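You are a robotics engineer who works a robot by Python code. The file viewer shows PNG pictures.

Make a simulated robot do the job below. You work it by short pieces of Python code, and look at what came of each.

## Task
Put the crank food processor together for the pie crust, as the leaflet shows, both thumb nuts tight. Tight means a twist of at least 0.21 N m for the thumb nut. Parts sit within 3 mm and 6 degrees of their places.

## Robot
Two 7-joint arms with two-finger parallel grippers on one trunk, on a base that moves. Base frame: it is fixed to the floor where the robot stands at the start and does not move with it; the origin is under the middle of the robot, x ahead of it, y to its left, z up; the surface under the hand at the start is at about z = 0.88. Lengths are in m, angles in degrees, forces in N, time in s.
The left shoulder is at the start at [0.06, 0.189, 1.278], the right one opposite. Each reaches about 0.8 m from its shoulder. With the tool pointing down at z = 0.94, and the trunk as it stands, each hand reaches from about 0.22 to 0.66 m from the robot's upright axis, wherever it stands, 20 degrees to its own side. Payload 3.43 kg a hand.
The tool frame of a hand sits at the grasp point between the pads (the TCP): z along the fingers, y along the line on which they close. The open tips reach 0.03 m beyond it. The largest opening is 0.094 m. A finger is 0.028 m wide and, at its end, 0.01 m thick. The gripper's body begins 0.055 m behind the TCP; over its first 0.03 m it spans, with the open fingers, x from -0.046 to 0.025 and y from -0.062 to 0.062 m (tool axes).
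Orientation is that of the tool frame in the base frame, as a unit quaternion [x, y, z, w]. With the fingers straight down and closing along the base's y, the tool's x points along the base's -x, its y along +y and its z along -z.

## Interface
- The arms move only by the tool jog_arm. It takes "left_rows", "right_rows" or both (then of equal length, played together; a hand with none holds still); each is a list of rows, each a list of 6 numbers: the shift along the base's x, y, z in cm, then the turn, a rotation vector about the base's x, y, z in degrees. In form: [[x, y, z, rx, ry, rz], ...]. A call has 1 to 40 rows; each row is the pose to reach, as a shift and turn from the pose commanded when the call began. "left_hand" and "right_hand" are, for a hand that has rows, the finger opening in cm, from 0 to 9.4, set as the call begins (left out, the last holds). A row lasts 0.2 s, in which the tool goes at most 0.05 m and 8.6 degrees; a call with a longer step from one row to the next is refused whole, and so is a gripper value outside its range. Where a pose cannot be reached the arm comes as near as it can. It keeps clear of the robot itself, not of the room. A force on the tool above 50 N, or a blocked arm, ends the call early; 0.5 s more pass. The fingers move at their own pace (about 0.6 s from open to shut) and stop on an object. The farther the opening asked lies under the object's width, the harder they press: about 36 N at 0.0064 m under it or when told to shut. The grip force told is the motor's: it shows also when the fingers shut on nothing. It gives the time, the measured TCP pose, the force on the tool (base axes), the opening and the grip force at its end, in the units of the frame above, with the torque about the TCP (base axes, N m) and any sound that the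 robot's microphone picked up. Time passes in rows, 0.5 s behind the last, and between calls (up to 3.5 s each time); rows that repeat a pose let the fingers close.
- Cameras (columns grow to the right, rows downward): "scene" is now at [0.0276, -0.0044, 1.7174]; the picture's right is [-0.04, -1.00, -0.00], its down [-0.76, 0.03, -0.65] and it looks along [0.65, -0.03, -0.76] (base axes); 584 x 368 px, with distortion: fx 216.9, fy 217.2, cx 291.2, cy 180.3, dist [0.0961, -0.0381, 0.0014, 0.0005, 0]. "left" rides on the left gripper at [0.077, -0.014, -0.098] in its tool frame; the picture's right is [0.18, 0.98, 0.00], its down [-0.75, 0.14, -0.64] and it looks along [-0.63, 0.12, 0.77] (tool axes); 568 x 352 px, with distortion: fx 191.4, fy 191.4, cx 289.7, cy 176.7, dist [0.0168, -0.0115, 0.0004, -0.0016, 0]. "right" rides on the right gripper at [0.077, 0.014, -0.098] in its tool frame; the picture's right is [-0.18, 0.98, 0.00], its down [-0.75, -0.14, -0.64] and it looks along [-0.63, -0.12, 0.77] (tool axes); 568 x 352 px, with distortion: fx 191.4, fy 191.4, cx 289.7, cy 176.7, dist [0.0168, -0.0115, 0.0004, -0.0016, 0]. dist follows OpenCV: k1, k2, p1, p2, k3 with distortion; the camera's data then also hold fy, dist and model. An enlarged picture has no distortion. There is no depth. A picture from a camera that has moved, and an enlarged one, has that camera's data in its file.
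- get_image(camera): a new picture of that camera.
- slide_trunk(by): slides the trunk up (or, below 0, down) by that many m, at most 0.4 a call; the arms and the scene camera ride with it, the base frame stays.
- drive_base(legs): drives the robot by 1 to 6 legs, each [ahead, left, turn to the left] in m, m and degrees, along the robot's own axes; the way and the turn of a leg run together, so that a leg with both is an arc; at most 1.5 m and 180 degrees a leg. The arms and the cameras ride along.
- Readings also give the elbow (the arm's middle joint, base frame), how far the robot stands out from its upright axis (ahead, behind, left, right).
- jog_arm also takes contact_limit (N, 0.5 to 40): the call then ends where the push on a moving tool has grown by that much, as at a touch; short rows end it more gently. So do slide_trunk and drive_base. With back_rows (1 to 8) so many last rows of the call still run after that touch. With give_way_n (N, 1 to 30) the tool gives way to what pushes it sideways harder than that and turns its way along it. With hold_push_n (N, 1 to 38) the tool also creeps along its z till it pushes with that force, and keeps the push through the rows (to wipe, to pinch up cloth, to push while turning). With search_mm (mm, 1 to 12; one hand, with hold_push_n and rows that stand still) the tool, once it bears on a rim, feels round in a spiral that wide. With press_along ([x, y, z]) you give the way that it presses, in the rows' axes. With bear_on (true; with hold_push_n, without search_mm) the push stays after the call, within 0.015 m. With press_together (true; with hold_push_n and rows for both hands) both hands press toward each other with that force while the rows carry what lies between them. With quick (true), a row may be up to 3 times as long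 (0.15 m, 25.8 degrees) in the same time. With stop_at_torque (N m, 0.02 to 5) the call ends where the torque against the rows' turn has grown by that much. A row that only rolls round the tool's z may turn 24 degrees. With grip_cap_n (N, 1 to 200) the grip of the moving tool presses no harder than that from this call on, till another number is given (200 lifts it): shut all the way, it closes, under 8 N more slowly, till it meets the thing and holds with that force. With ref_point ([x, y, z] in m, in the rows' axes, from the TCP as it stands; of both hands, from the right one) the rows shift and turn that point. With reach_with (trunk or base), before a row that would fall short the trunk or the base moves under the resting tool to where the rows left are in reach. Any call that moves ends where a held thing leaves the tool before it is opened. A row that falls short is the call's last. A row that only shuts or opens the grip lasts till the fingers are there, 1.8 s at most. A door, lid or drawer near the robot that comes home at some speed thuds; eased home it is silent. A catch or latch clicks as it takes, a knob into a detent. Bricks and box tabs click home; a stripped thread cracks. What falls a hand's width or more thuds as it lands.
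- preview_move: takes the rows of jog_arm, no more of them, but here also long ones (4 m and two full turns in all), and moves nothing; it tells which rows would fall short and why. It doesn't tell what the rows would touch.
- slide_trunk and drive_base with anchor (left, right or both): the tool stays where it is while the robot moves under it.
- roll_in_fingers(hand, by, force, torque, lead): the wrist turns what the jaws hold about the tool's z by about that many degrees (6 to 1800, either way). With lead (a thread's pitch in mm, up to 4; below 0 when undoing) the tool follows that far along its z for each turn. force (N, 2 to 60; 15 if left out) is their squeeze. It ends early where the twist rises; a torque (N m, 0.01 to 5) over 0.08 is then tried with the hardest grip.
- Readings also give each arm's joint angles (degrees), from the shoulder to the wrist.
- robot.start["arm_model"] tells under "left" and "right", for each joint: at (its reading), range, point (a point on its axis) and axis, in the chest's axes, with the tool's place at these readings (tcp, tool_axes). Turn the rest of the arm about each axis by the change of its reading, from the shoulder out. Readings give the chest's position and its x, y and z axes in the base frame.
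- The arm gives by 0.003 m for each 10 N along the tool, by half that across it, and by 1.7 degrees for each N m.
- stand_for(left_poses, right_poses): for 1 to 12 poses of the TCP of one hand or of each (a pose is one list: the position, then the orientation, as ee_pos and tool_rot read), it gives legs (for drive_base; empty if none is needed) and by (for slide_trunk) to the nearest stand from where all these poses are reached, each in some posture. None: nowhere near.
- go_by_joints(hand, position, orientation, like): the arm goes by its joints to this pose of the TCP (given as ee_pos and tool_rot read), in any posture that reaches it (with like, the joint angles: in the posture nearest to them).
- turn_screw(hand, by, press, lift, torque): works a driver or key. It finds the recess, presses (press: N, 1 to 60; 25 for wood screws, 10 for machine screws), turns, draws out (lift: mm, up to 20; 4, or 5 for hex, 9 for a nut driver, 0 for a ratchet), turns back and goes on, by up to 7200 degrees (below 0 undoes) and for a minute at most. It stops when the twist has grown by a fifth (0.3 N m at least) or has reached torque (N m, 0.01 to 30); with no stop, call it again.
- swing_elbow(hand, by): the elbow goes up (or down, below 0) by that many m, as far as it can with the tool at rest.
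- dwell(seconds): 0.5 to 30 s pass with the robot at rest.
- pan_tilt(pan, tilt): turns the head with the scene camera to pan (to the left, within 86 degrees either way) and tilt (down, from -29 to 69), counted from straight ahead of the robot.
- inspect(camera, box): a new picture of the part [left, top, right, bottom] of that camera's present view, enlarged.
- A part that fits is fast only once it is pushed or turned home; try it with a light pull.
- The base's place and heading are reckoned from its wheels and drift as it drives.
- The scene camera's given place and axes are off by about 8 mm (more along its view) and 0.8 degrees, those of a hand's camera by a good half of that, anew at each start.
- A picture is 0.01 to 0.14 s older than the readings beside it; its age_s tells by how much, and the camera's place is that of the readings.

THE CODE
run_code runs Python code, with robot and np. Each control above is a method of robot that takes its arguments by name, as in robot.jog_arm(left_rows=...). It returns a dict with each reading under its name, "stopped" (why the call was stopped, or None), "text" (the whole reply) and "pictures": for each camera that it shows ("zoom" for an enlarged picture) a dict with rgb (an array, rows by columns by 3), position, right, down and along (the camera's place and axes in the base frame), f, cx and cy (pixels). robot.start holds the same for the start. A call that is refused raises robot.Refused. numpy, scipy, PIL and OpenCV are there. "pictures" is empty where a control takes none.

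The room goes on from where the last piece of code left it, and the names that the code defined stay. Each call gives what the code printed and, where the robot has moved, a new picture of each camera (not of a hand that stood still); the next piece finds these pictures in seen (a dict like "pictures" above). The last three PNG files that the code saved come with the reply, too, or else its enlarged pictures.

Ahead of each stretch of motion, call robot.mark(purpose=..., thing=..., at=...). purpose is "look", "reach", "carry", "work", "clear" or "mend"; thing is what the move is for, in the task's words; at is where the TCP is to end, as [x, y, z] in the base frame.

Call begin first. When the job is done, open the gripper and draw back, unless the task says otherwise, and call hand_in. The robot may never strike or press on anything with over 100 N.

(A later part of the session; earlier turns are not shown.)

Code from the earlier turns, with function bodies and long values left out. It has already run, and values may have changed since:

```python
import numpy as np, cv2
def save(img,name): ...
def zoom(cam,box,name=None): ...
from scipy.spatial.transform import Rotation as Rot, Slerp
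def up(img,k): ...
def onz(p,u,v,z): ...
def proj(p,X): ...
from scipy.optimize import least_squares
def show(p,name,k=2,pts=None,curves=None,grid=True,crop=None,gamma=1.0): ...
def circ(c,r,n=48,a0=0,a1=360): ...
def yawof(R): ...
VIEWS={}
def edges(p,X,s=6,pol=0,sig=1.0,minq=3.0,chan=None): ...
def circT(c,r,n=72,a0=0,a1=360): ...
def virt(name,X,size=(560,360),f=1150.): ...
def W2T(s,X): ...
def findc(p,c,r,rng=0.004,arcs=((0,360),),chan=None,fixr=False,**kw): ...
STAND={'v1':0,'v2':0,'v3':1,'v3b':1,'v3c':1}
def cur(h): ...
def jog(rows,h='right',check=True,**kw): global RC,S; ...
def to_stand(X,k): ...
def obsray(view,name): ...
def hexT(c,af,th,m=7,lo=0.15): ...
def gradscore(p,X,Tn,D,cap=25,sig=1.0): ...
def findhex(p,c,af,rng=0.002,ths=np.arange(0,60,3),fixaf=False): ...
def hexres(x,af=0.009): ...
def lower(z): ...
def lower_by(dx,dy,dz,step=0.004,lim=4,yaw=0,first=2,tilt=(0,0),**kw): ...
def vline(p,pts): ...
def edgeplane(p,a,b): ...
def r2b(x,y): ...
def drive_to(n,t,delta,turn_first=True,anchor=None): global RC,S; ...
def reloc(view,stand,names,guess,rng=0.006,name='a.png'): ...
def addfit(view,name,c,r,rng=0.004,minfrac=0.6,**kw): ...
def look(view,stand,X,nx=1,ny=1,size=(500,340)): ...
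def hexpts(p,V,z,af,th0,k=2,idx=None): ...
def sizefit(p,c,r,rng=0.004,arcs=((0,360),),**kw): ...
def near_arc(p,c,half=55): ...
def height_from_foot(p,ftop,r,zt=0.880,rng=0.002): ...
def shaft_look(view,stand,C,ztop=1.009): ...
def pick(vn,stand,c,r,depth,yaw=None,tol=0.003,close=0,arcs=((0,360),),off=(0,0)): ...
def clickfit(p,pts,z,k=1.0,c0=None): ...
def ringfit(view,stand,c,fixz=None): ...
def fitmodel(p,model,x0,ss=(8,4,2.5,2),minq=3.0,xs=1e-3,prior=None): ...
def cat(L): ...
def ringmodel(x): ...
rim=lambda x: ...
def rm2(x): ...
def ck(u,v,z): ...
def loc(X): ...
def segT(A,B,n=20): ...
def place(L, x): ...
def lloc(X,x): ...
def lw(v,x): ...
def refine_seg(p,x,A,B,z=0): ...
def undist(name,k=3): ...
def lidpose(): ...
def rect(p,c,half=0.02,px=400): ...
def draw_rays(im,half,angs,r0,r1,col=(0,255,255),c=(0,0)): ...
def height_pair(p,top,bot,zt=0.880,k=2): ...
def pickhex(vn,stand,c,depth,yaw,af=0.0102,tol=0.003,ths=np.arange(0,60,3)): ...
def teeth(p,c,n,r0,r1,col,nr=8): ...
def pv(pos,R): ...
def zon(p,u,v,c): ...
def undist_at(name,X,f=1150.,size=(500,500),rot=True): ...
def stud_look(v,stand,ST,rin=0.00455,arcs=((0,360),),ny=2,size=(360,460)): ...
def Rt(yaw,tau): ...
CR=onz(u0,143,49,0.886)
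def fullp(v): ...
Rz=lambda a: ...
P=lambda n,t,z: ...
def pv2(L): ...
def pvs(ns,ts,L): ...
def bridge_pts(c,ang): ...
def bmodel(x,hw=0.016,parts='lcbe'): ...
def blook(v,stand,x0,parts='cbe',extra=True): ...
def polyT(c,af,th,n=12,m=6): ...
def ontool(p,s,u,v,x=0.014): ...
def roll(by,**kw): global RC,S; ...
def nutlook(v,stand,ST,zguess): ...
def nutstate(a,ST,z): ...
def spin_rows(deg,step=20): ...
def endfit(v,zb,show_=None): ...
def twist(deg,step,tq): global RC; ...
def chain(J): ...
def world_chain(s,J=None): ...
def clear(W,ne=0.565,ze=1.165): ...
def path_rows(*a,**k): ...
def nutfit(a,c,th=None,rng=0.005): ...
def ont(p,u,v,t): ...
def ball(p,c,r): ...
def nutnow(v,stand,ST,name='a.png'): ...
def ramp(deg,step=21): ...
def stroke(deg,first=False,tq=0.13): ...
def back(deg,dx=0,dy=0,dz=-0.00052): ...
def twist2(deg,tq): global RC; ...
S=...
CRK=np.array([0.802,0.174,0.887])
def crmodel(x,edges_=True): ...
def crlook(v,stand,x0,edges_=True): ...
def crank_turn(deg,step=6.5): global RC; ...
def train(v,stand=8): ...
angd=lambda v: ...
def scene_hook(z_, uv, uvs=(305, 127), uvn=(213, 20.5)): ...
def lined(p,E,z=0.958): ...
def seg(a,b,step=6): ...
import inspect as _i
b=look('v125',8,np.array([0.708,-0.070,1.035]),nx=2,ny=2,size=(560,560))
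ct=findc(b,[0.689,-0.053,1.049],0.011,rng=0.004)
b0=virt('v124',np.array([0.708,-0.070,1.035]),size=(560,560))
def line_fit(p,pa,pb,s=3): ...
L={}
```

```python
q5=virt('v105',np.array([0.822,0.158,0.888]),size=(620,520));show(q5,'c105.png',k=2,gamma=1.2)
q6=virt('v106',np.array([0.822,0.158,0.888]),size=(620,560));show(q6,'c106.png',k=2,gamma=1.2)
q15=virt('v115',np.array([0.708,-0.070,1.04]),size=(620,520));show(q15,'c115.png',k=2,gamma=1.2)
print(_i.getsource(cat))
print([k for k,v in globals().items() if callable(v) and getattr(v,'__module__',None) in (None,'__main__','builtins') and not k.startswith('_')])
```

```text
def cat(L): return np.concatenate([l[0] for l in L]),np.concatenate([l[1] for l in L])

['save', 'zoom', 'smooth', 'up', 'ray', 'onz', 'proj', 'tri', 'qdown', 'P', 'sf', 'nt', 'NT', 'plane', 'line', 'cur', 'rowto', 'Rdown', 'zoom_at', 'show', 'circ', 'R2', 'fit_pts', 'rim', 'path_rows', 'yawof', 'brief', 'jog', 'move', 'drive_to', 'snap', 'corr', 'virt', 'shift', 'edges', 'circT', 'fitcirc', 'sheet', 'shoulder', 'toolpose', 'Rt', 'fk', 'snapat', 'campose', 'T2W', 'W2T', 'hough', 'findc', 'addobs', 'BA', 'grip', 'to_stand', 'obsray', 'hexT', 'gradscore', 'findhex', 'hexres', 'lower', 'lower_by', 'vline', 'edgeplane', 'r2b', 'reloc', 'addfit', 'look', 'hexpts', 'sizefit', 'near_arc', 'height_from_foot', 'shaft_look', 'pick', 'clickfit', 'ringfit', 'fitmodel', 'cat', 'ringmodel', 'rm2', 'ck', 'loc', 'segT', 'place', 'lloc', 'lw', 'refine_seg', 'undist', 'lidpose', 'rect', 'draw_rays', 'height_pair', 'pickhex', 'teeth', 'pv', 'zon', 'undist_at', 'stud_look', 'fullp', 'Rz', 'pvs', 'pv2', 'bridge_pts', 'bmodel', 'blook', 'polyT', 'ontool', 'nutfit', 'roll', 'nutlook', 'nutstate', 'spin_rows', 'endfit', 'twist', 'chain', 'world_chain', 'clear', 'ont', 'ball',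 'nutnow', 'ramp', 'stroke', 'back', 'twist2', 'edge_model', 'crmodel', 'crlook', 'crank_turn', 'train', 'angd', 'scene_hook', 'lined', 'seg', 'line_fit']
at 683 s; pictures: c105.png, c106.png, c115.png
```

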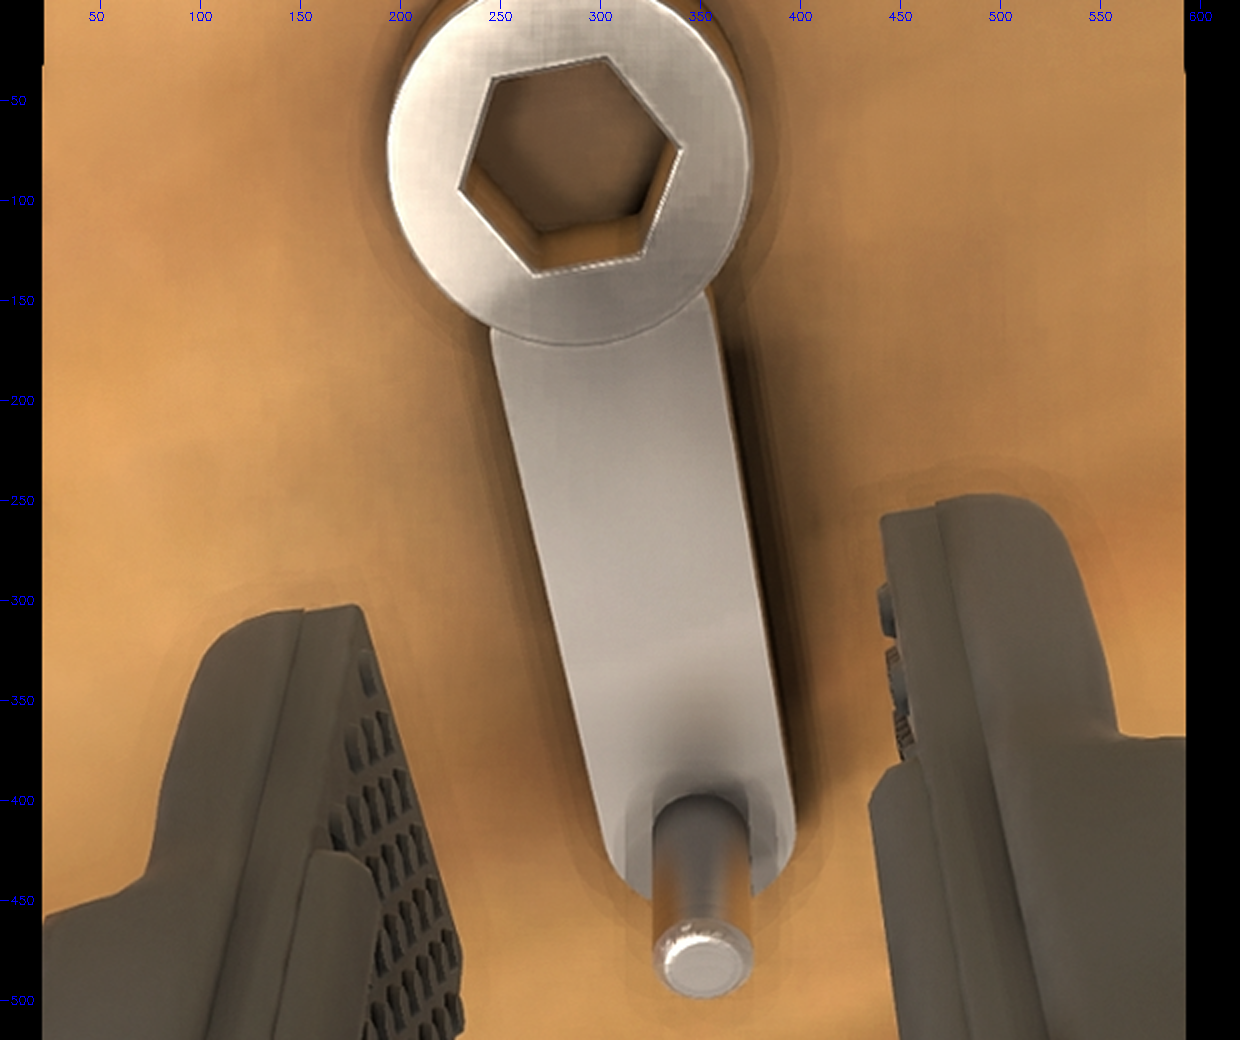

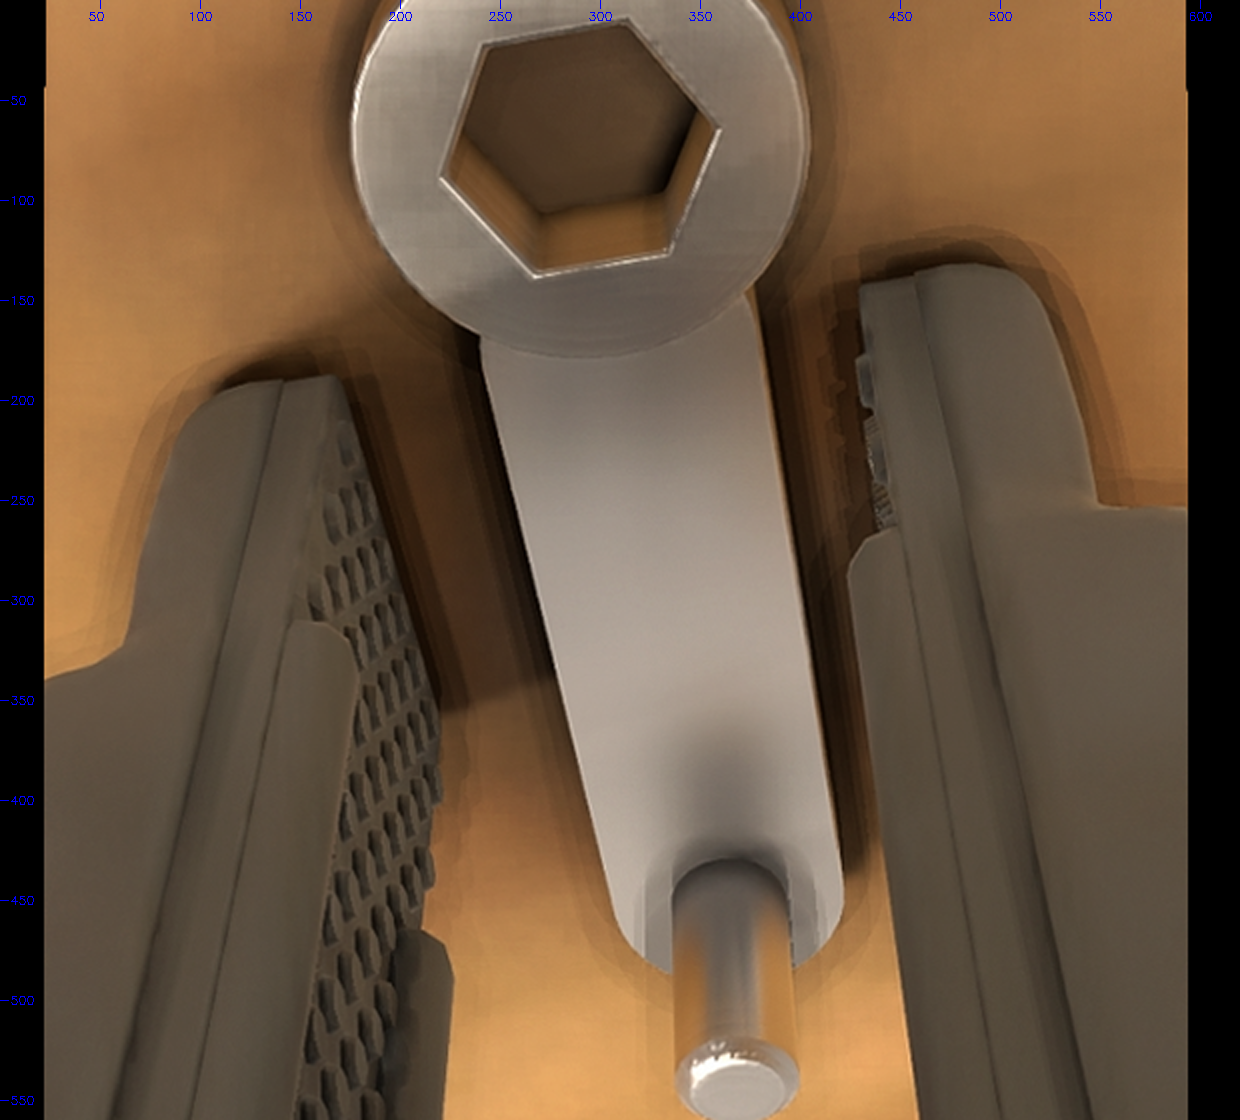

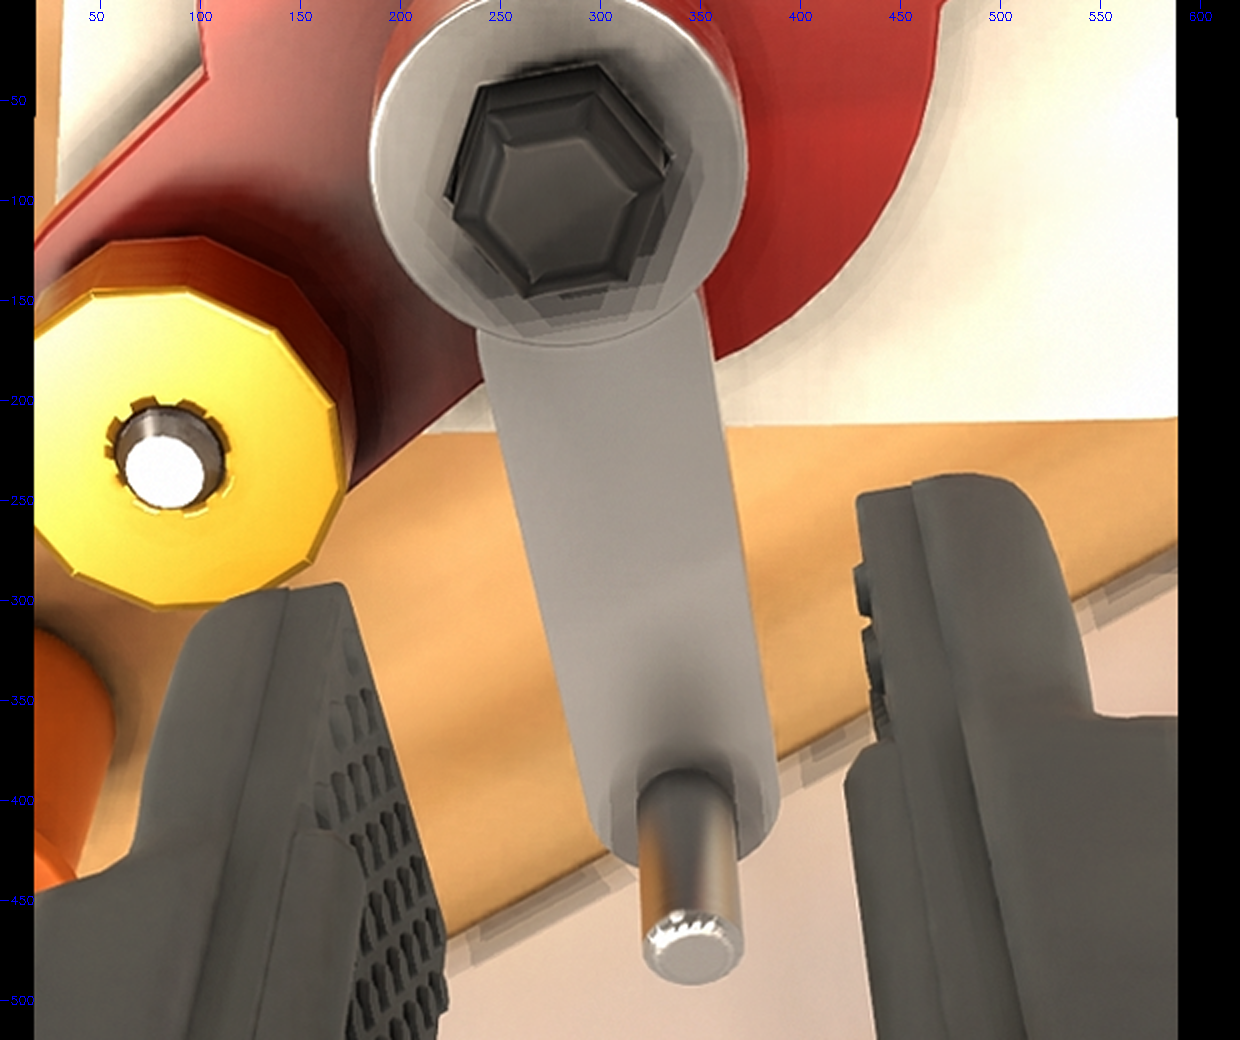

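```python
for nm,q,ph,pp,pt_ in (('105',q5,(285,78),(350,418),(351,480)),('106',q6,(291,68),(365,452),(369,540))):
    for z in (0.888,0.889,0.890):
        f=findc(q,onz(q,*ph,z),0.0125,rng=0.001);print(nm,z,'hub',f['c'],round(f['r'],5),round(f['frac'],2))
    for z in (0.887,0.888):
        g=findc(q,onz(q,*pp,z),0.004,rng=0.001,arcs=((70,220),),fixr=True);print(nm,z,'foot',g['c'],round(g['frac'],2),np.linalg.norm((g['c']-f['c'])[:2]),'top',zon(q,*pt_,g['c']))
```

```text
105 0.888 hub [0.8017 0.1743 0.888 ] 0.01236 0.79
105 0.889 hub [0.8015 0.1746 0.889 ] 0.01228 0.79
105 0.89 hub [0.8013 0.1749 0.89  ] 0.01221 0.79
105 0.887 foot [0.8466 0.1416 0.887 ] 0.95 0.056164887482004336 top [0.8466 0.1416 0.9047]
105 0.888 foot [0.8461 0.1421 0.888 ] 0.95 0.05553644699423325 top [0.8461 0.1421 0.9056]
106 0.888 hub [0.8026 0.1752 0.888 ] 0.01225 0.6
106 0.889 hub [0.8023 0.1755 0.889 ] 0.01215 0.6
106 0.89 hub [0.8021 0.1762 0.89  ] 0.01243 0.36
106 0.887 foot [0.847  0.1427 0.887 ] 0.95 0.056065699203921376 top [0.8471 0.1428 0.9041]
106 0.888 foot [0.8464 0.1432 0.888 ] 0.95 0.05523678112048824 top [0.8465 0.1433 0.9049]
at 683 s; pictures: none, as the robot has not moved
```

```python
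def cm6(x,hub=(45,315),pin=True,x1=0.052):
    L=[circT([0,0,0],0.0125,50,*hub)]
    for s in (-1,1): L.append(segT(np.array([0.016,s*0.008,-0.0002]),np.array([x1,s*0.008,-0.0002]),25))
    if pin: L+=[circT([0.056,0,0.0172],0.0039,30),circT([0.056,0,0],0.004,12,130,250),circT([0.056,0,0],0.008,8,50,90),circT([0.056,0,0],0.008,8,270,310)]
    return place(L,x)
def rep(nm,x,fr):
    Rr=Rot.from_rotvec([x[4],x[5],0])*Rot.from_rotvec([0,0,x[3]])
    print(nm,x[:3],'dir',round(np.degrees(x[3]),1),'tilt',np.degrees(x[4:6]).round(1),'pin foot',Rr.apply([0.056,0,0])+x[:3],'frac',round(fr,2))
x,fr=fitmodel(q5,cm6,[0.8019,0.174,0.887,np.radians(-36),0,0],xs=np.array([1e-3]*3+[1e-2]*3));rep('105',x,fr)
x,fr=fitmodel(q15,cm6,[0.6895,-0.0533,1.039,np.radians(-41),0,0],xs=np.array([1e-3]*3+[1e-2]*3));rep('115',x,fr);x15=x
x,fr=fitmodel(b0,lambda x:cm6(x,hub=(100,280)),[0.6888,-0.0533,1.039,np.radians(-42),0.02,0.02],xs=np.array([1e-3]*3+[1e-2]*3));rep('124',x,fr);x24=x
show(b0,'f124.png',k=2,curves=[cm6(x,hub=(100,280))[0]],gamma=1.2)
bb=virt('v125',np.array([0.704,-0.066,1.037]),size=(680,640))
x,fr=fitmodel(bb,lambda x:cm6(x,hub=(170,300),pin=False,x1=0.048),x24+[0.001,0,0,0,0,0],xs=np.array([1e-3]*3+[1e-2]*3),prior=lambda x:[(x[2]-1.039)*3000]);rep('125',x,fr)
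show(bb,'f125.png',k=2,curves=[cm6(x,hub=(170,300),pin=False)[0]],gamma=1.2)
```

```text
105 [0.8019 0.1741 0.887 ] dir -36.1 tilt [0.5 1.1] pin foot [0.8471 0.1411 0.8859] frac 0.76
115 [ 0.689  -0.0527  1.0413] dir -41.4 tilt [3.  2.9] pin foot [ 0.7309 -0.0896  1.0372] frac 0.54
124 [ 0.6883 -0.0538  1.0432] dir -41.0 tilt [7.2 7.7] pin foot [ 0.7299 -0.0898  1.0329] frac 0.77
125 [ 0.6891 -0.0537  1.0425] dir -42.3 tilt [15.2  5.1] pin foot [ 0.73   -0.0896  1.029 ] frac 0.71
at 683 s; pictures: f124.png, f125.png
```

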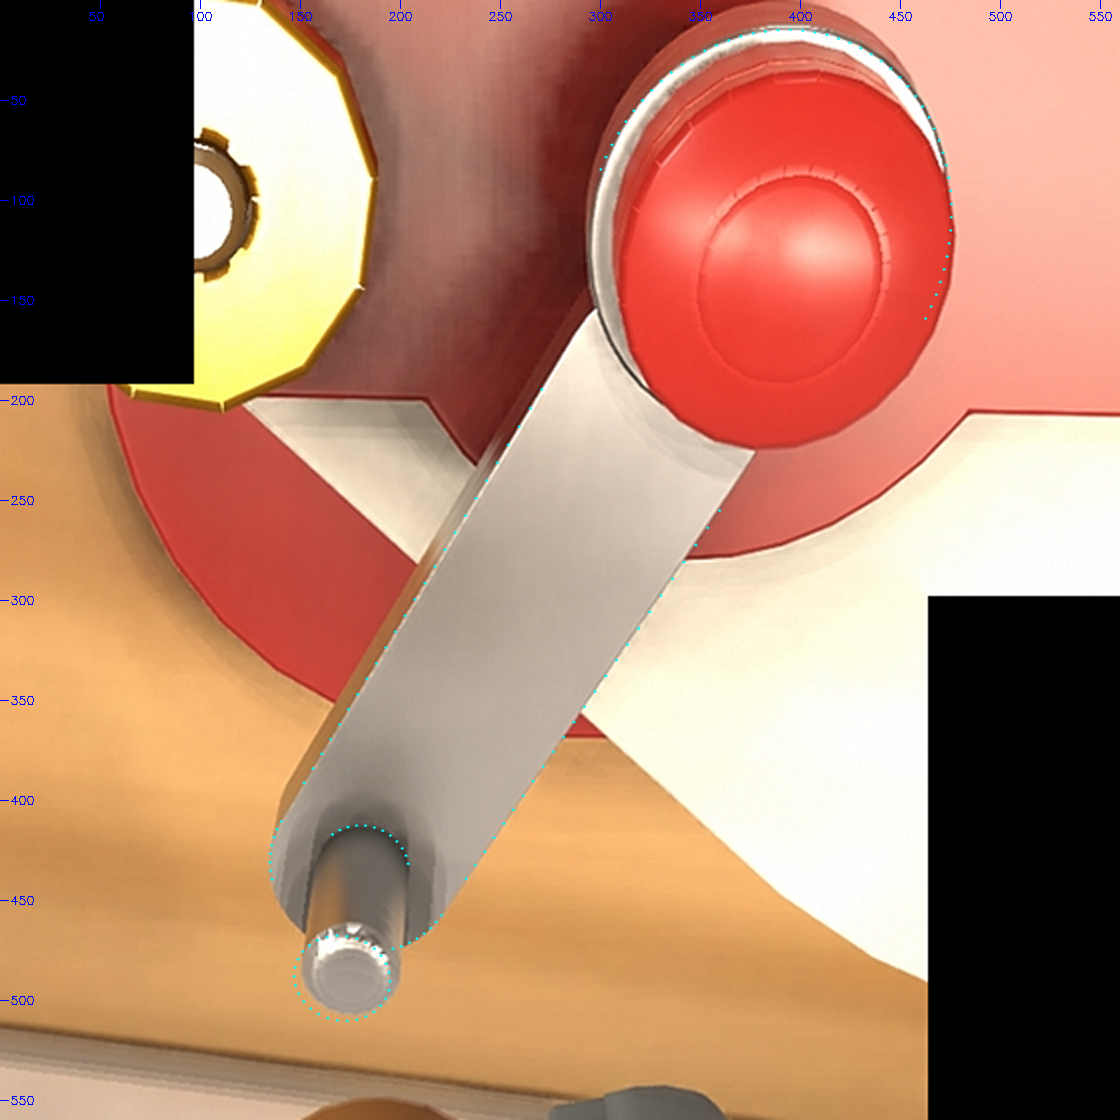

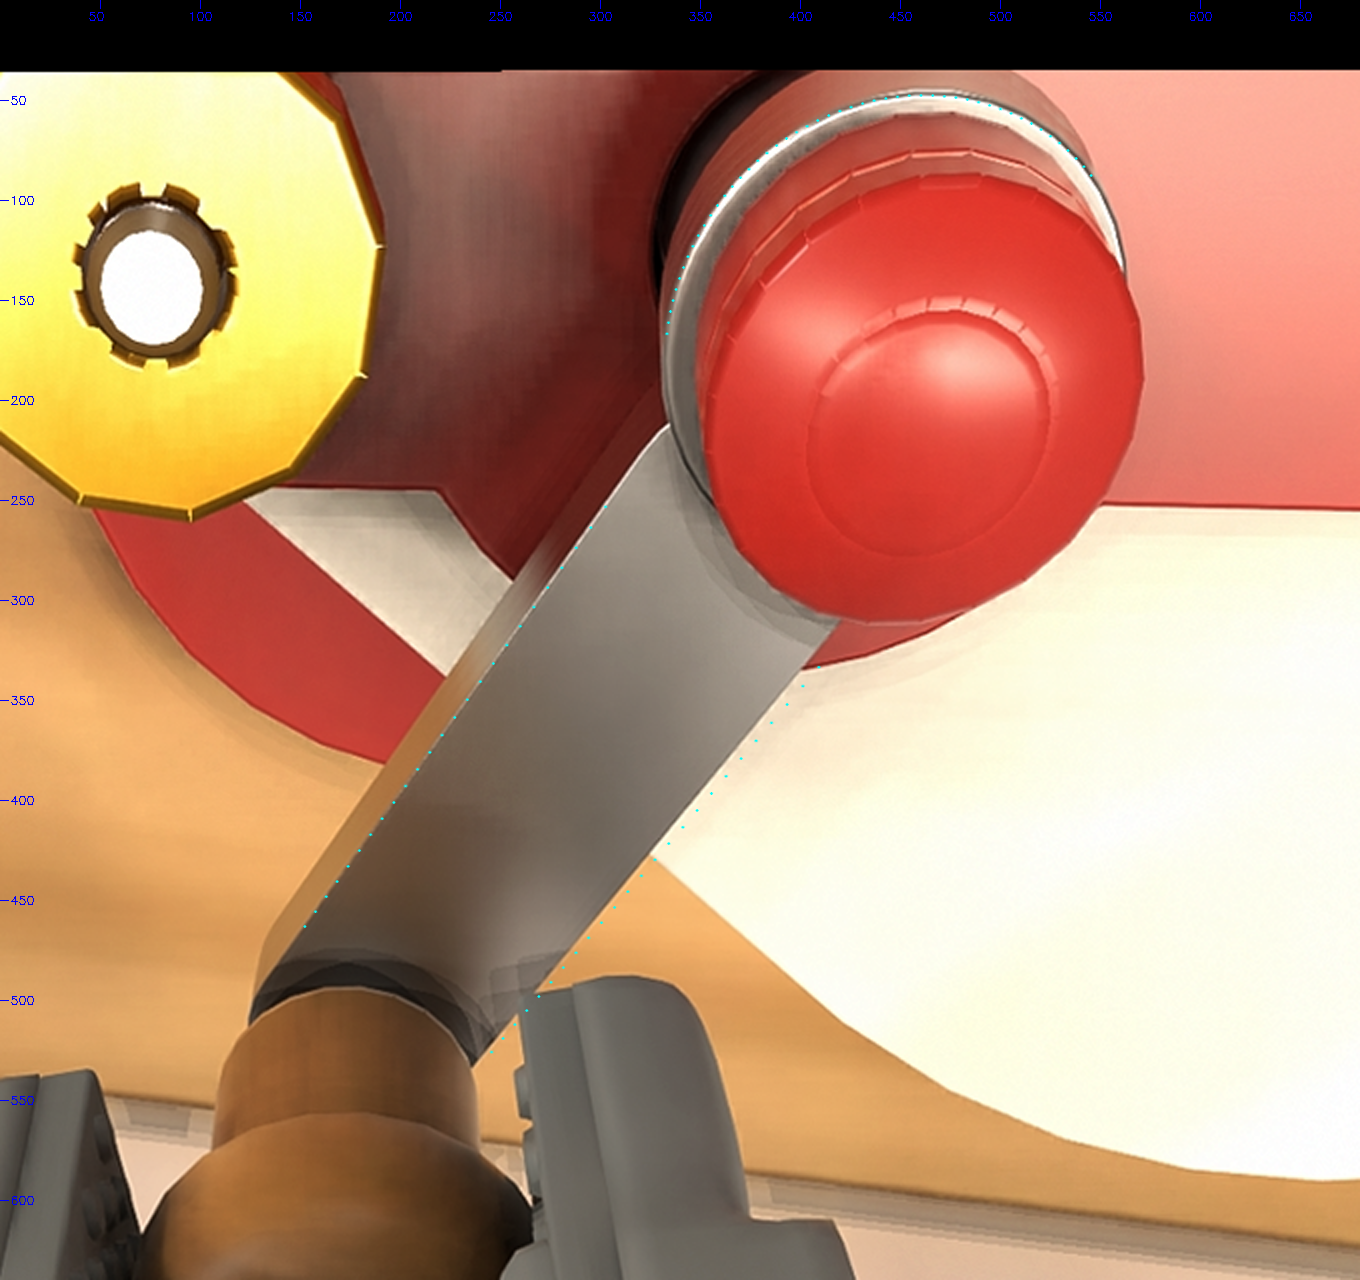

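```python
for v in ('v105','v106'):
    q=virt(v,np.array([0.802,0.1745,0.885]),size=(340,340))
    c=np.array([0.8019,0.1741,0.887]) if v=='v105' else np.array([0.8028,0.175,0.887])
    # foot of the hub on the table (near arc) gives the axis, then the top's height
    az=np.degrees(np.arctan2(*(q['position']-c)[[1,0]]))
    for z in (0.886,0.887,0.888,0.889):
        h=findhex(q,c+(q['position']-c)*(z-0.887)/(q['position'][2]-0.887),0.013,rng=0.001,ths=[51,54,57]);print(v,z,'hole',h['c'],round(h['af'],5),round(h['th'],1),round(h['frac'],2))
    print(az,q['position'])
    show(q,v+'.png',k=4,gamma=0.8,crop=(30,20,310,310),curves=[h['curve'],hexT([*h['c'][:2],0.880],h['af'],h['th'])[0],circ([*h['c'][:2],0.88],0.0122)])
```

```text
v105 0.886 hole [0.8019 0.1739 0.886 ] 0.0135 53.8 1.0
v105 0.887 hole [0.8017 0.1741 0.887 ] 0.01341 53.8 1.0
v105 0.888 hole [0.8015 0.1744 0.888 ] 0.01333 53.8 1.0
v105 0.889 hole [0.8013 0.1747 0.889 ] 0.01325 53.8 1.0
127.45810279487966 [0.7695 0.2164 1.0482]
v106 0.886 hole [0.8031 0.1744 0.886 ] 0.01311 53.8 0.64
v106 0.887 hole [0.8027 0.1747 0.887 ] 0.01314 54.0 0.79
v106 0.888 hole [0.8024 0.175  0.888 ] 0.01303 54.0 0.79
v106 0.889 hole [0.8022 0.1754 0.889 ] 0.01292 54.0 0.79
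130.66162811833973 [0.77   0.2132 1.0066]
at 683 s; pictures: v105.png, v106.png
```

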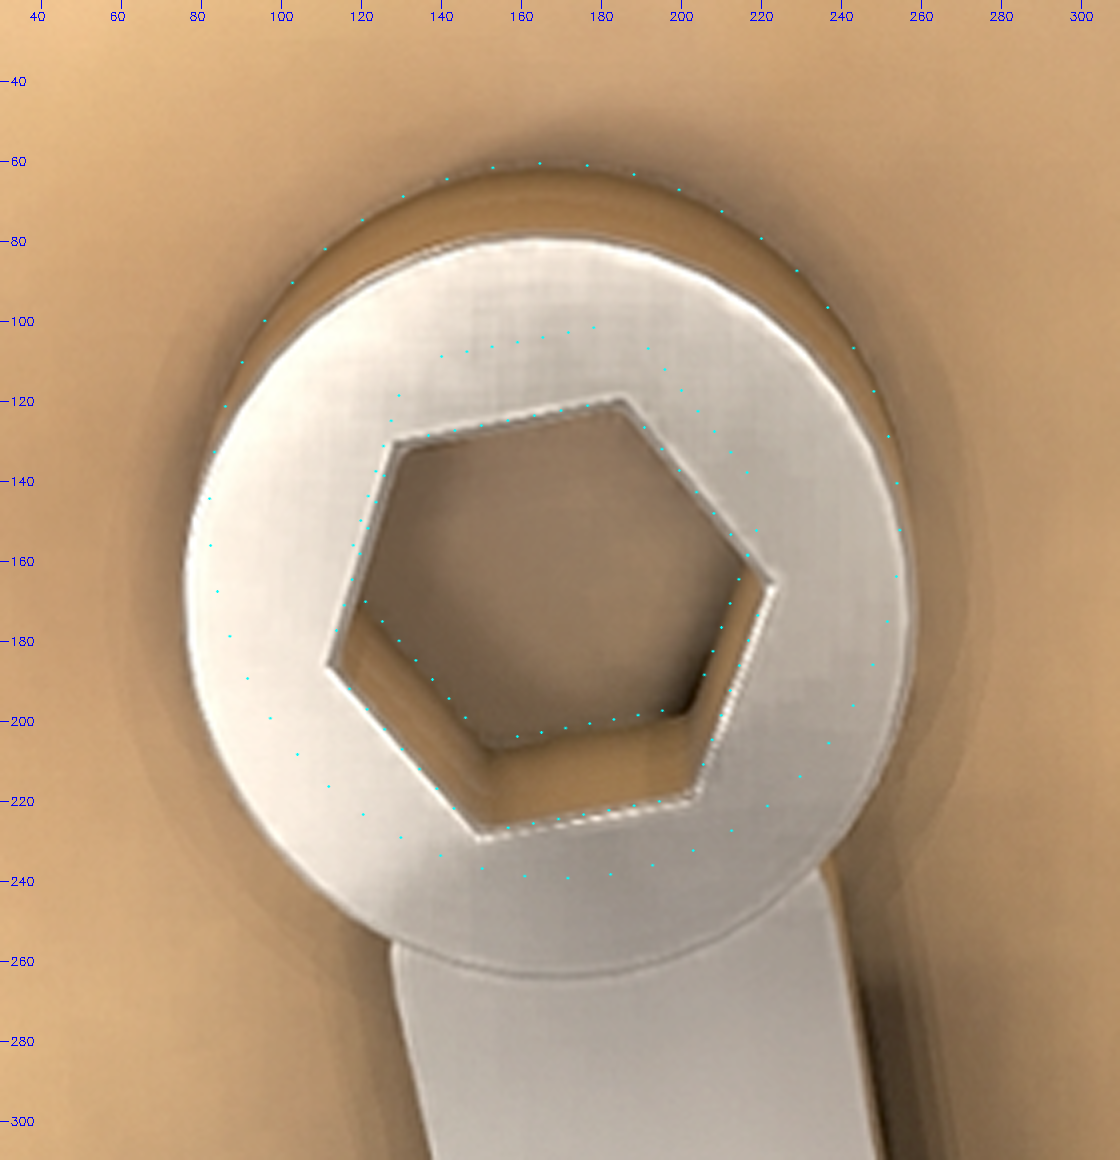

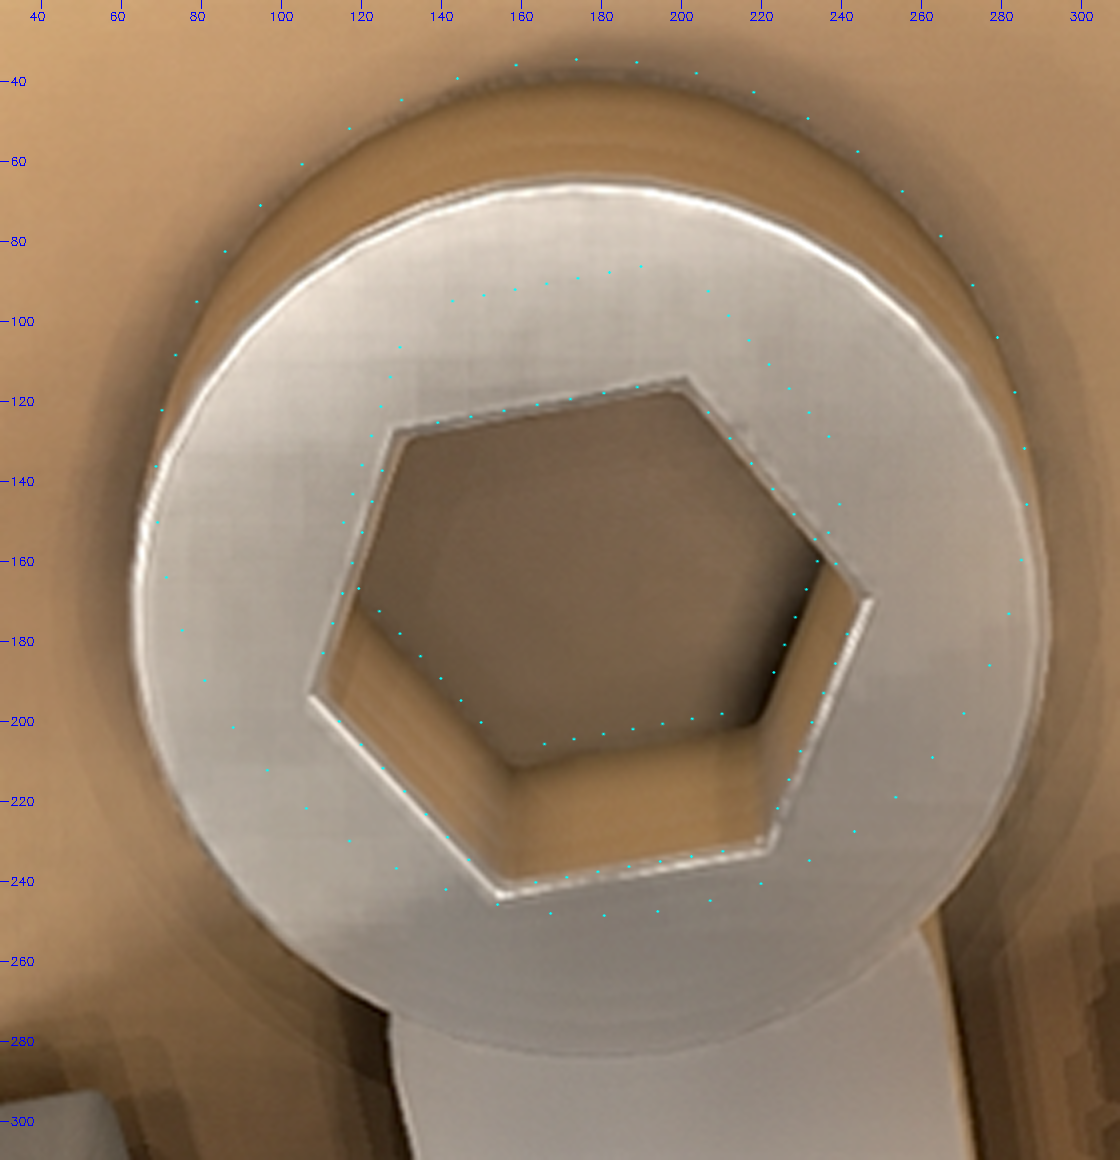

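```python
p0=np.array(S['right_ee_pos'])
robot.mark(purpose='clear',thing='knob',at=[float(p0[0]),float(p0[1]),float(p0[2]+0.035)])
jog([[0]*6]*2+path_rows('right',[(p0+[0,0,0.035],None)],v=0.025),right_hand=5.6)
print([l for l in S['text'].split('\n') if 'sound' in l.lower()])
a=look('v126',8,np.array([0.712,-0.074,1.042]),nx=2,ny=2,size=(620,620))
show(a,'knobon.png',k=2,gamma=1.0)
z=zoom('scene',[395,215,460,256]);save(up(z['rgb'],2),'sc.png')
```

```text
t 685.7 stop: None | pos [0.7275, -0.0917, 1.1211] yaw 0.11 z [ 0.004 -0.002] F [-0.4, 0.3, 0.3] T [-0.01, -0.06, 0.0] w 0.0563 g 0.0 J [51.1, 56.1, 11.1, 64.9, -0.2, 47.6, 1.1] chest z 1.3651
[]
at 686 s; pictures: scene, right, knobon.png, sc.png
```

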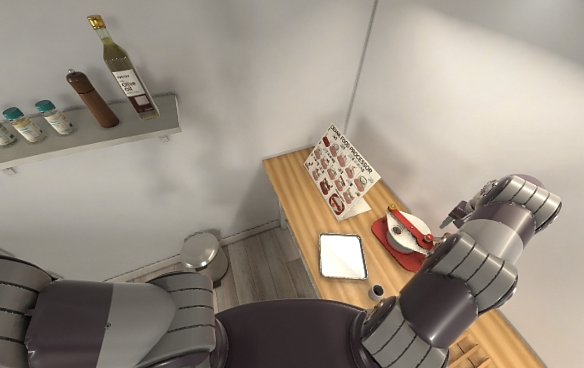

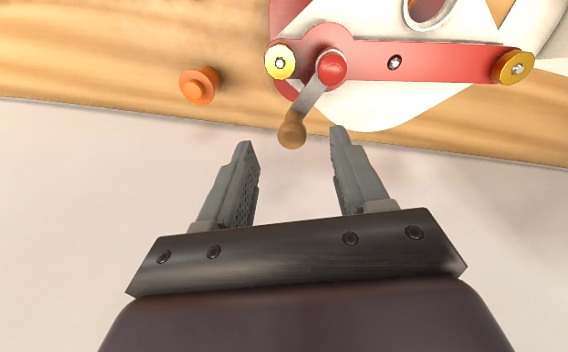

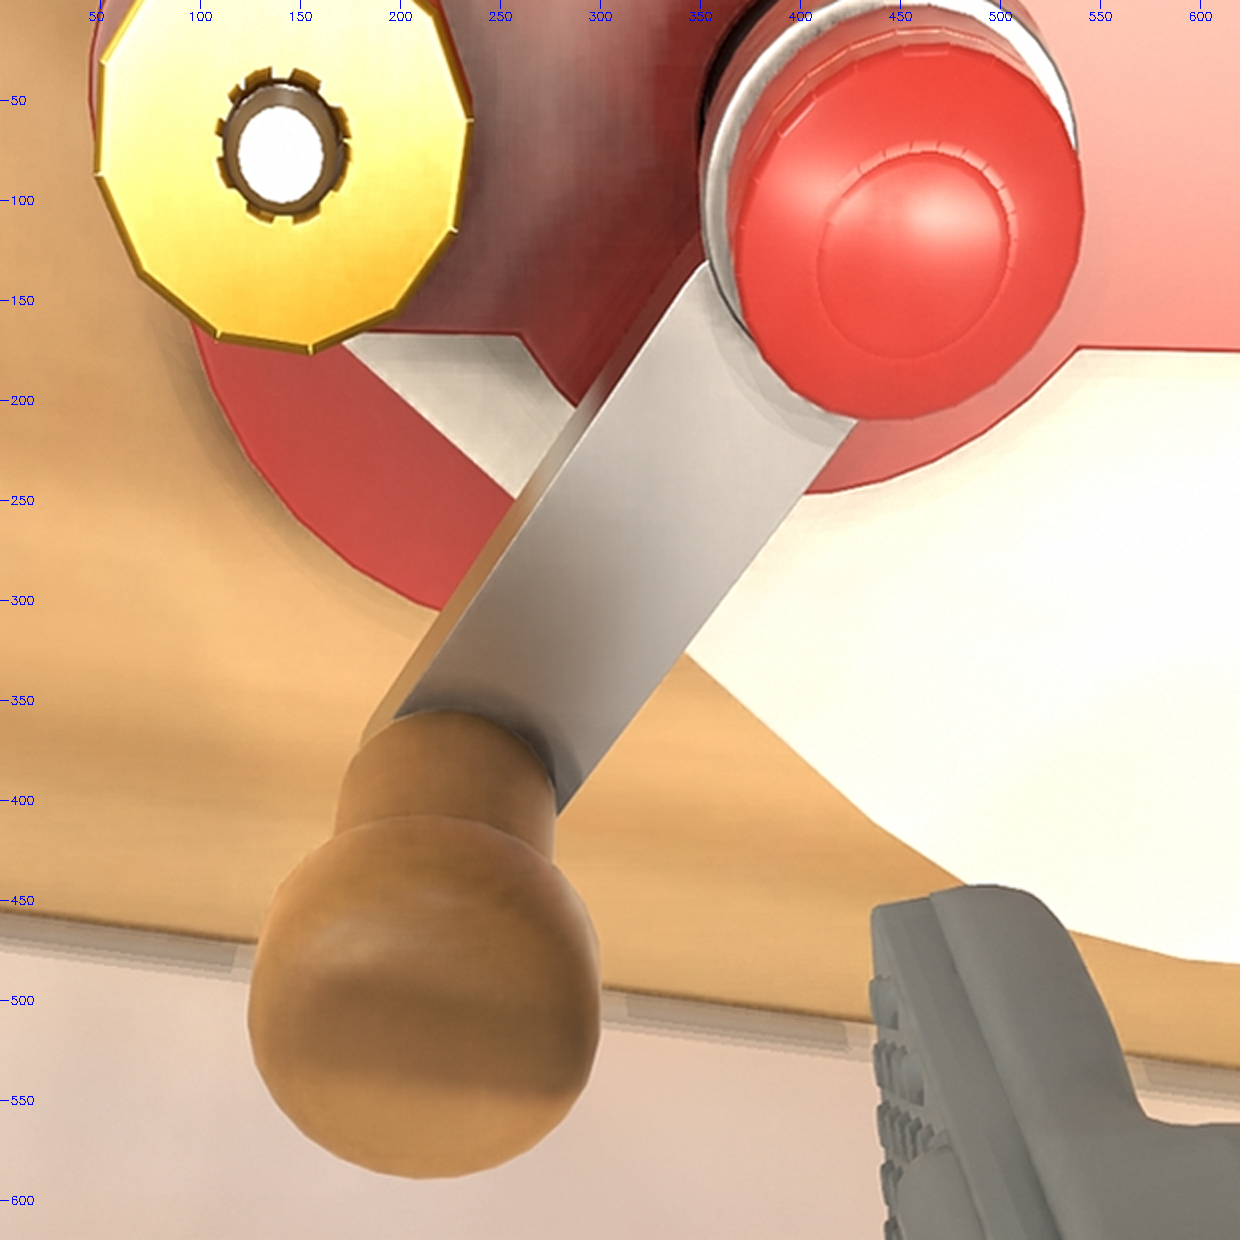

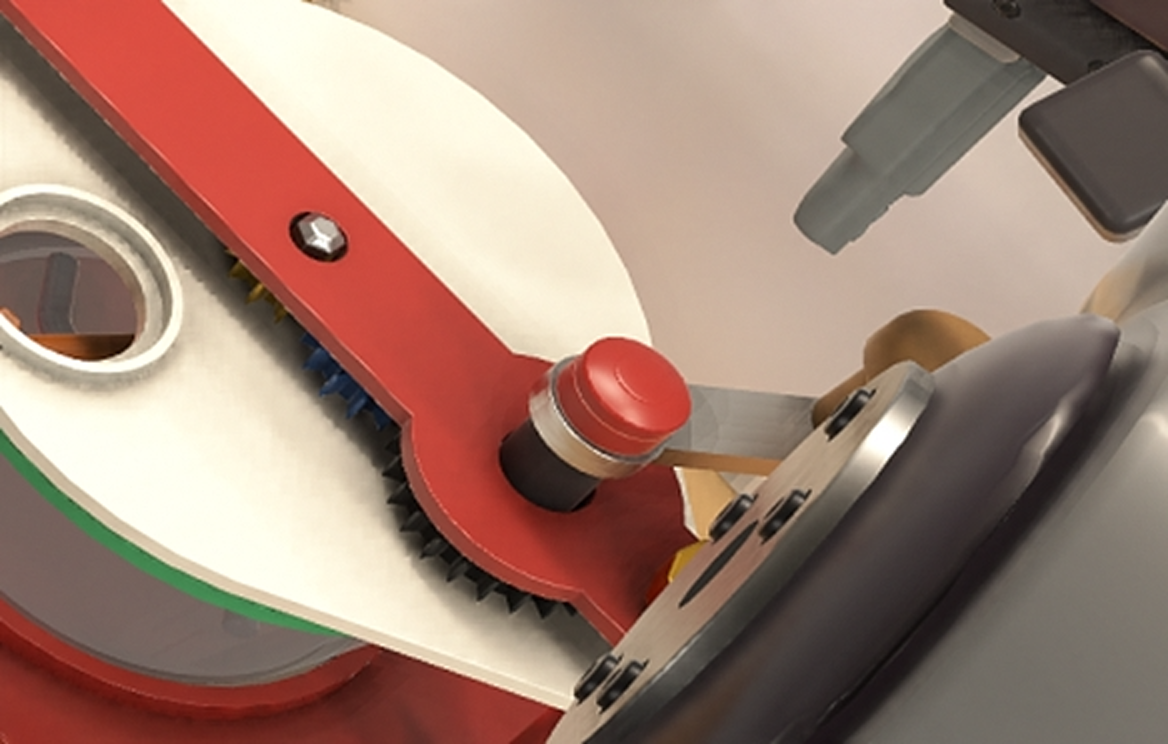

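```python
from scipy.spatial import ConvexHull
def knob_sil(p,prof,c,tx,ty,n=90):
    Rr=Rot.from_rotvec([tx,ty,0]);pts=np.concatenate([circ([0,0,z],r,72) for z,r in prof]);q=proj(p,Rr.apply(pts)+c);return q[ConvexHull(q).vertices]
def sil_pts(p,poly,s=4,angs=None):
    from scipy.ndimage import map_coordinates as mc
    g=cv2.GaussianBlur(p['rgb'].astype(np.float32),(0,0),0.9);c=poly.mean(0);out=[]
    an=np.arctan2(*(poly-c).T[::-1]);o=np.argsort(an);rr=np.linalg.norm(poly-c,axis=1)
    for a_ in np.radians(angs if angs is not None else np.arange(0,360,6)):
        d=np.array([np.cos(a_),np.sin(a_)]);r0=np.interp((a_+np.pi)%(2*np.pi)-np.pi,an[o],rr[o],period=2*np.pi);ss=r0+np.arange(-s,s+.01,0.1);xy=c+ss[:,None]*d
        v=np.stack([mc(g[...,k],[xy[:,1],xy[:,0]],order=3,mode='nearest') for k in range(3)],1);gr=np.linalg.norm(np.gradient(v,axis=0),axis=1);out.append(xy[gr.argmax()])
    return np.array(out)
def sdist(poly,pts): return np.array([cv2.pointPolygonTest(poly.astype(np.float32),(float(u),float(v)),True) for u,v in pts])
def mkprof(w):
    zc,R,hu,hd,eu,ed=w;t=np.linspace(0.02,np.pi/2,14)
    return [(zc+hu*np.sin(x)**eu,R*np.cos(x)**eu+1e-4) for x in t]+[(zc-hd*np.sin(x)**ed,R*np.cos(x)**ed+1e-4) for x in t]
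q21=virt('v121',np.array([0.3243,-0.0112,0.90]),size=(340,340));q22=virt('v122',np.array([0.3237,-0.0132,0.90]),size=(380,400))
f21=findc(q21,[0.3243,-0.0112,0.88],0.009,rng=0.001,arcs=((105,245),),fixr=True)['c'];f22=findc(q22,[0.3237,-0.0132,0.88],0.009,rng=0.001,arcs=((105,245),),fixr=True)['c']
w=np.array([0.027,0.013,0.009,0.009,0.7,0.7])
for s in (8,4,3):
    E=[sil_pts(q,knob_sil(q,mkprof(w),f,0,0),s) for q,f in ((q21,f21),(q22,f22))]
    res=lambda w:np.concatenate([sdist(knob_sil(q,mkprof(w),f,0,0),e) for q,f,e in ((q21,f21,E[0]),(q22,f22,E[1]))])
    w=least_squares(res,w,loss='cauchy',x_scale=[1e-3]*4+[0.1]*2,diff_step=3e-3).x
print(w,np.median(np.abs(res(w))),f21,f22);KPROF=mkprof(w)
a=virt('v126',np.array([0.731,-0.091,1.05]),size=(340,380))
for zf in (1.032,1.034):
    ft=findc(a,[0.7305,-0.0905,zf],0.009,rng=0.002,arcs=((110,235),),fixr=True);t=np.array([0.07,0.07])
    for s in (8,4,3):
        e=sil_pts(a,knob_sil(a,KPROF,ft['c'],*t),s);t=least_squares(lambda t:sdist(knob_sil(a,KPROF,ft['c'],*t),e),t,loss='cauchy',x_scale=0.01,diff_step=1e-2).x
    print(zf,ft['c'],ft['frac'],'tilt',np.degrees(t),np.degrees(np.linalg.norm(t)),np.mean(sdist(knob_sil(a,KPROF,ft['c'],*t),e)))
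im=show(a,None,k=3,curves=[circ(ft['c'],0.009)])
for u,v in knob_sil(a,KPROF,ft['c'],*t): cv2.circle(im,(int((u+.5)*3),int((v+.5)*3)),1,(0,0,255),-1)
save(im,'kt.png')
```

```text
[ 0.0319  0.0129  0.0082  0.0121 33.0317  0.3235] 0.5946139697262876 [ 0.3243 -0.0112  0.88  ] [ 0.3236 -0.0132  0.88  ]
1.032 [ 0.7288 -0.0901  1.032 ] 0.8387096774193549 tilt [4.7521 5.2934] 7.11354312469939 -1.271933987751777
1.034 [ 0.7284 -0.0905  1.034 ] 0.7741935483870968 tilt [3.6273 4.0379] 5.427865492918366 6.96879456355289e-05
at 686 s; pictures: kt.png
```

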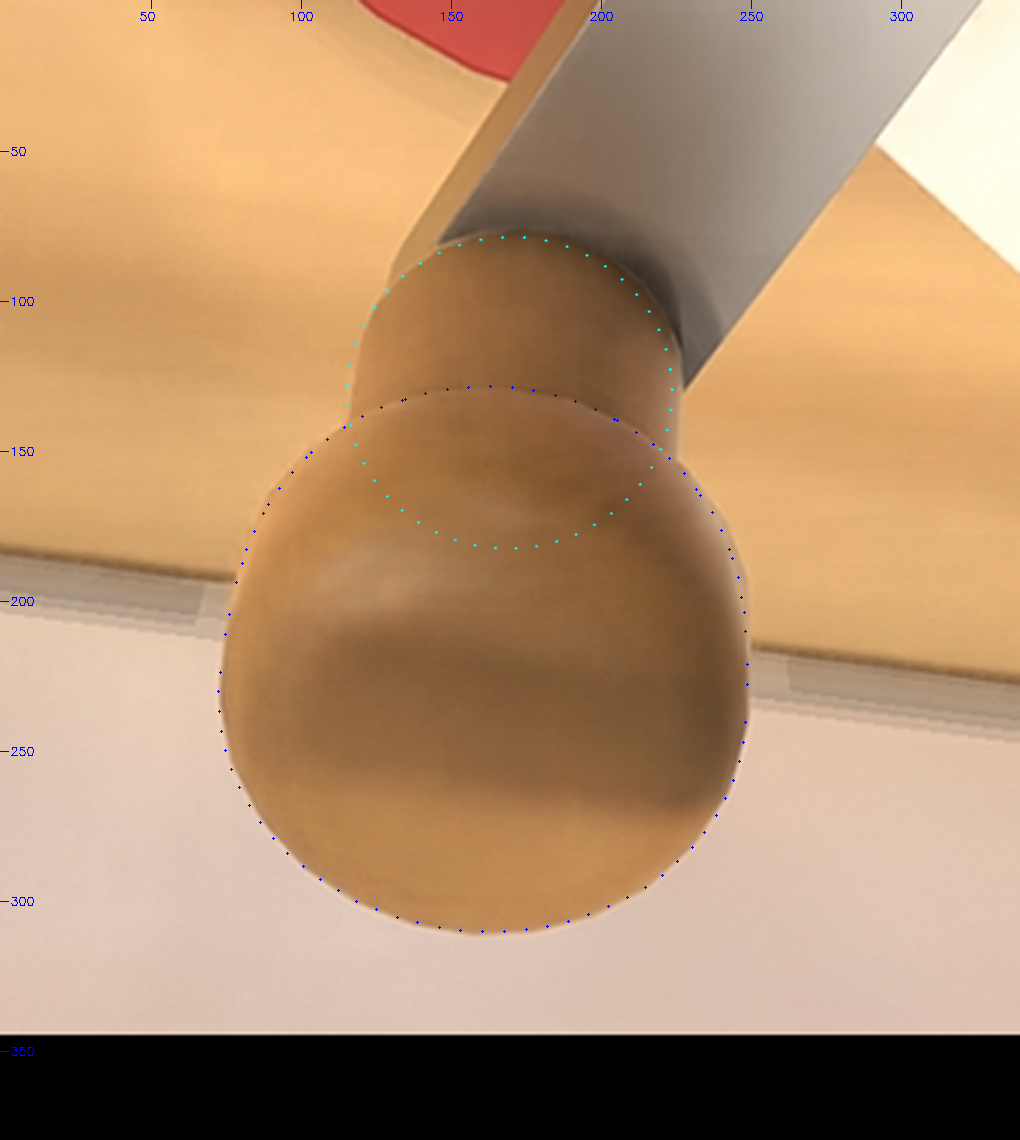

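```python
def stem_model(p,x,r=0.009,z1=0.009,arc=65):
    c=np.array(x[:3]);Rr=Rot.from_rotvec([x[3],x[4],0]);o=Rr.inv().apply(p['position']-c);az=np.arctan2(o[1],o[0]);al=np.arccos(r/np.hypot(*o[:2]))
    L=[circT([0,0,0],r,30,np.degrees(az)-arc,np.degrees(az)+arc)]
    for s in (-1,1):
        e=r*np.array([np.cos(az+s*al),np.sin(az+s*al),0]);L.append(segT(e+[0,0,0.001],e+[0,0,z1],10))
    X,Tn=cat(L);return Rr.apply(X)+c,Rr.apply(Tn)
def knobfit(p,x0,ss=(4,2.5,2,2),z1=0.006):
    x=np.array(x0,float)
    for s in ss:
        e1,nr,ok,m=edges(p,stem_model(p,x,z1=z1),s,minq=2.0);e2=sil_pts(p,knob_sil(p,KPROF,x[:3],x[3],x[4]),s+1)
        f=lambda d:np.r_[((proj(p,stem_model(p,x+d*SC,z1=z1)[0])-e1)*nr).sum(1)[ok],sdist(knob_sil(p,KPROF,(x+d*SC)[:3],*(x+d*SC)[3:]),e2)]
        d=least_squares(lambda d:f(d-1),np.ones(5),loss='cauchy',f_scale=0.7,diff_step=0.02).x-1;r=f(d);x=x+d*SC
    return x,np.median(np.abs(r))
SC=np.array([1e-3,1e-3,1e-3,0.02,0.02])
for nm,q,x0 in (('121',q21,[*f21,0,0]),('122',q22,[*f22,0,0]),('126',a,[0.7281,-0.0901,1.034,0.075,0.085])):
    x,r=knobfit(q,x0,z1=0.003 if nm=='121' else 0.006);print(nm,x[:3],np.degrees(x[3:]),np.degrees(np.linalg.norm(x[3:])),r)
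im=show(a,None,k=3,curves=[stem_model(a,x,z1=0.006)[0]])
for u,v in knob_sil(a,KPROF,x[:3],*x[3:]): cv2.circle(im,(int((u+.5)*3),int((v+.5)*3)),1,(0,0,255),-1)
save(im,'kt.png');KX=x
b=look('v126',8,np.array([0.688,-0.053,1.035]),nx=2,ny=2,size=(360,380));show(b,'capv.png',k=3)
```

```text
121 [ 0.3243 -0.0112  0.8801] [0.0261 0.1403] 0.1427617882319292 0.356548423701766
122 [ 0.3237 -0.0127  0.8798] [ 0.0715 -0.0728] 0.10200226380188972 0.6060366571761191
126 [ 0.7282 -0.0901  1.0341] [4.4465 4.6349] 6.422909129349188 0.6656231271719706
at 686 s; pictures: kt.png, capv.png
```

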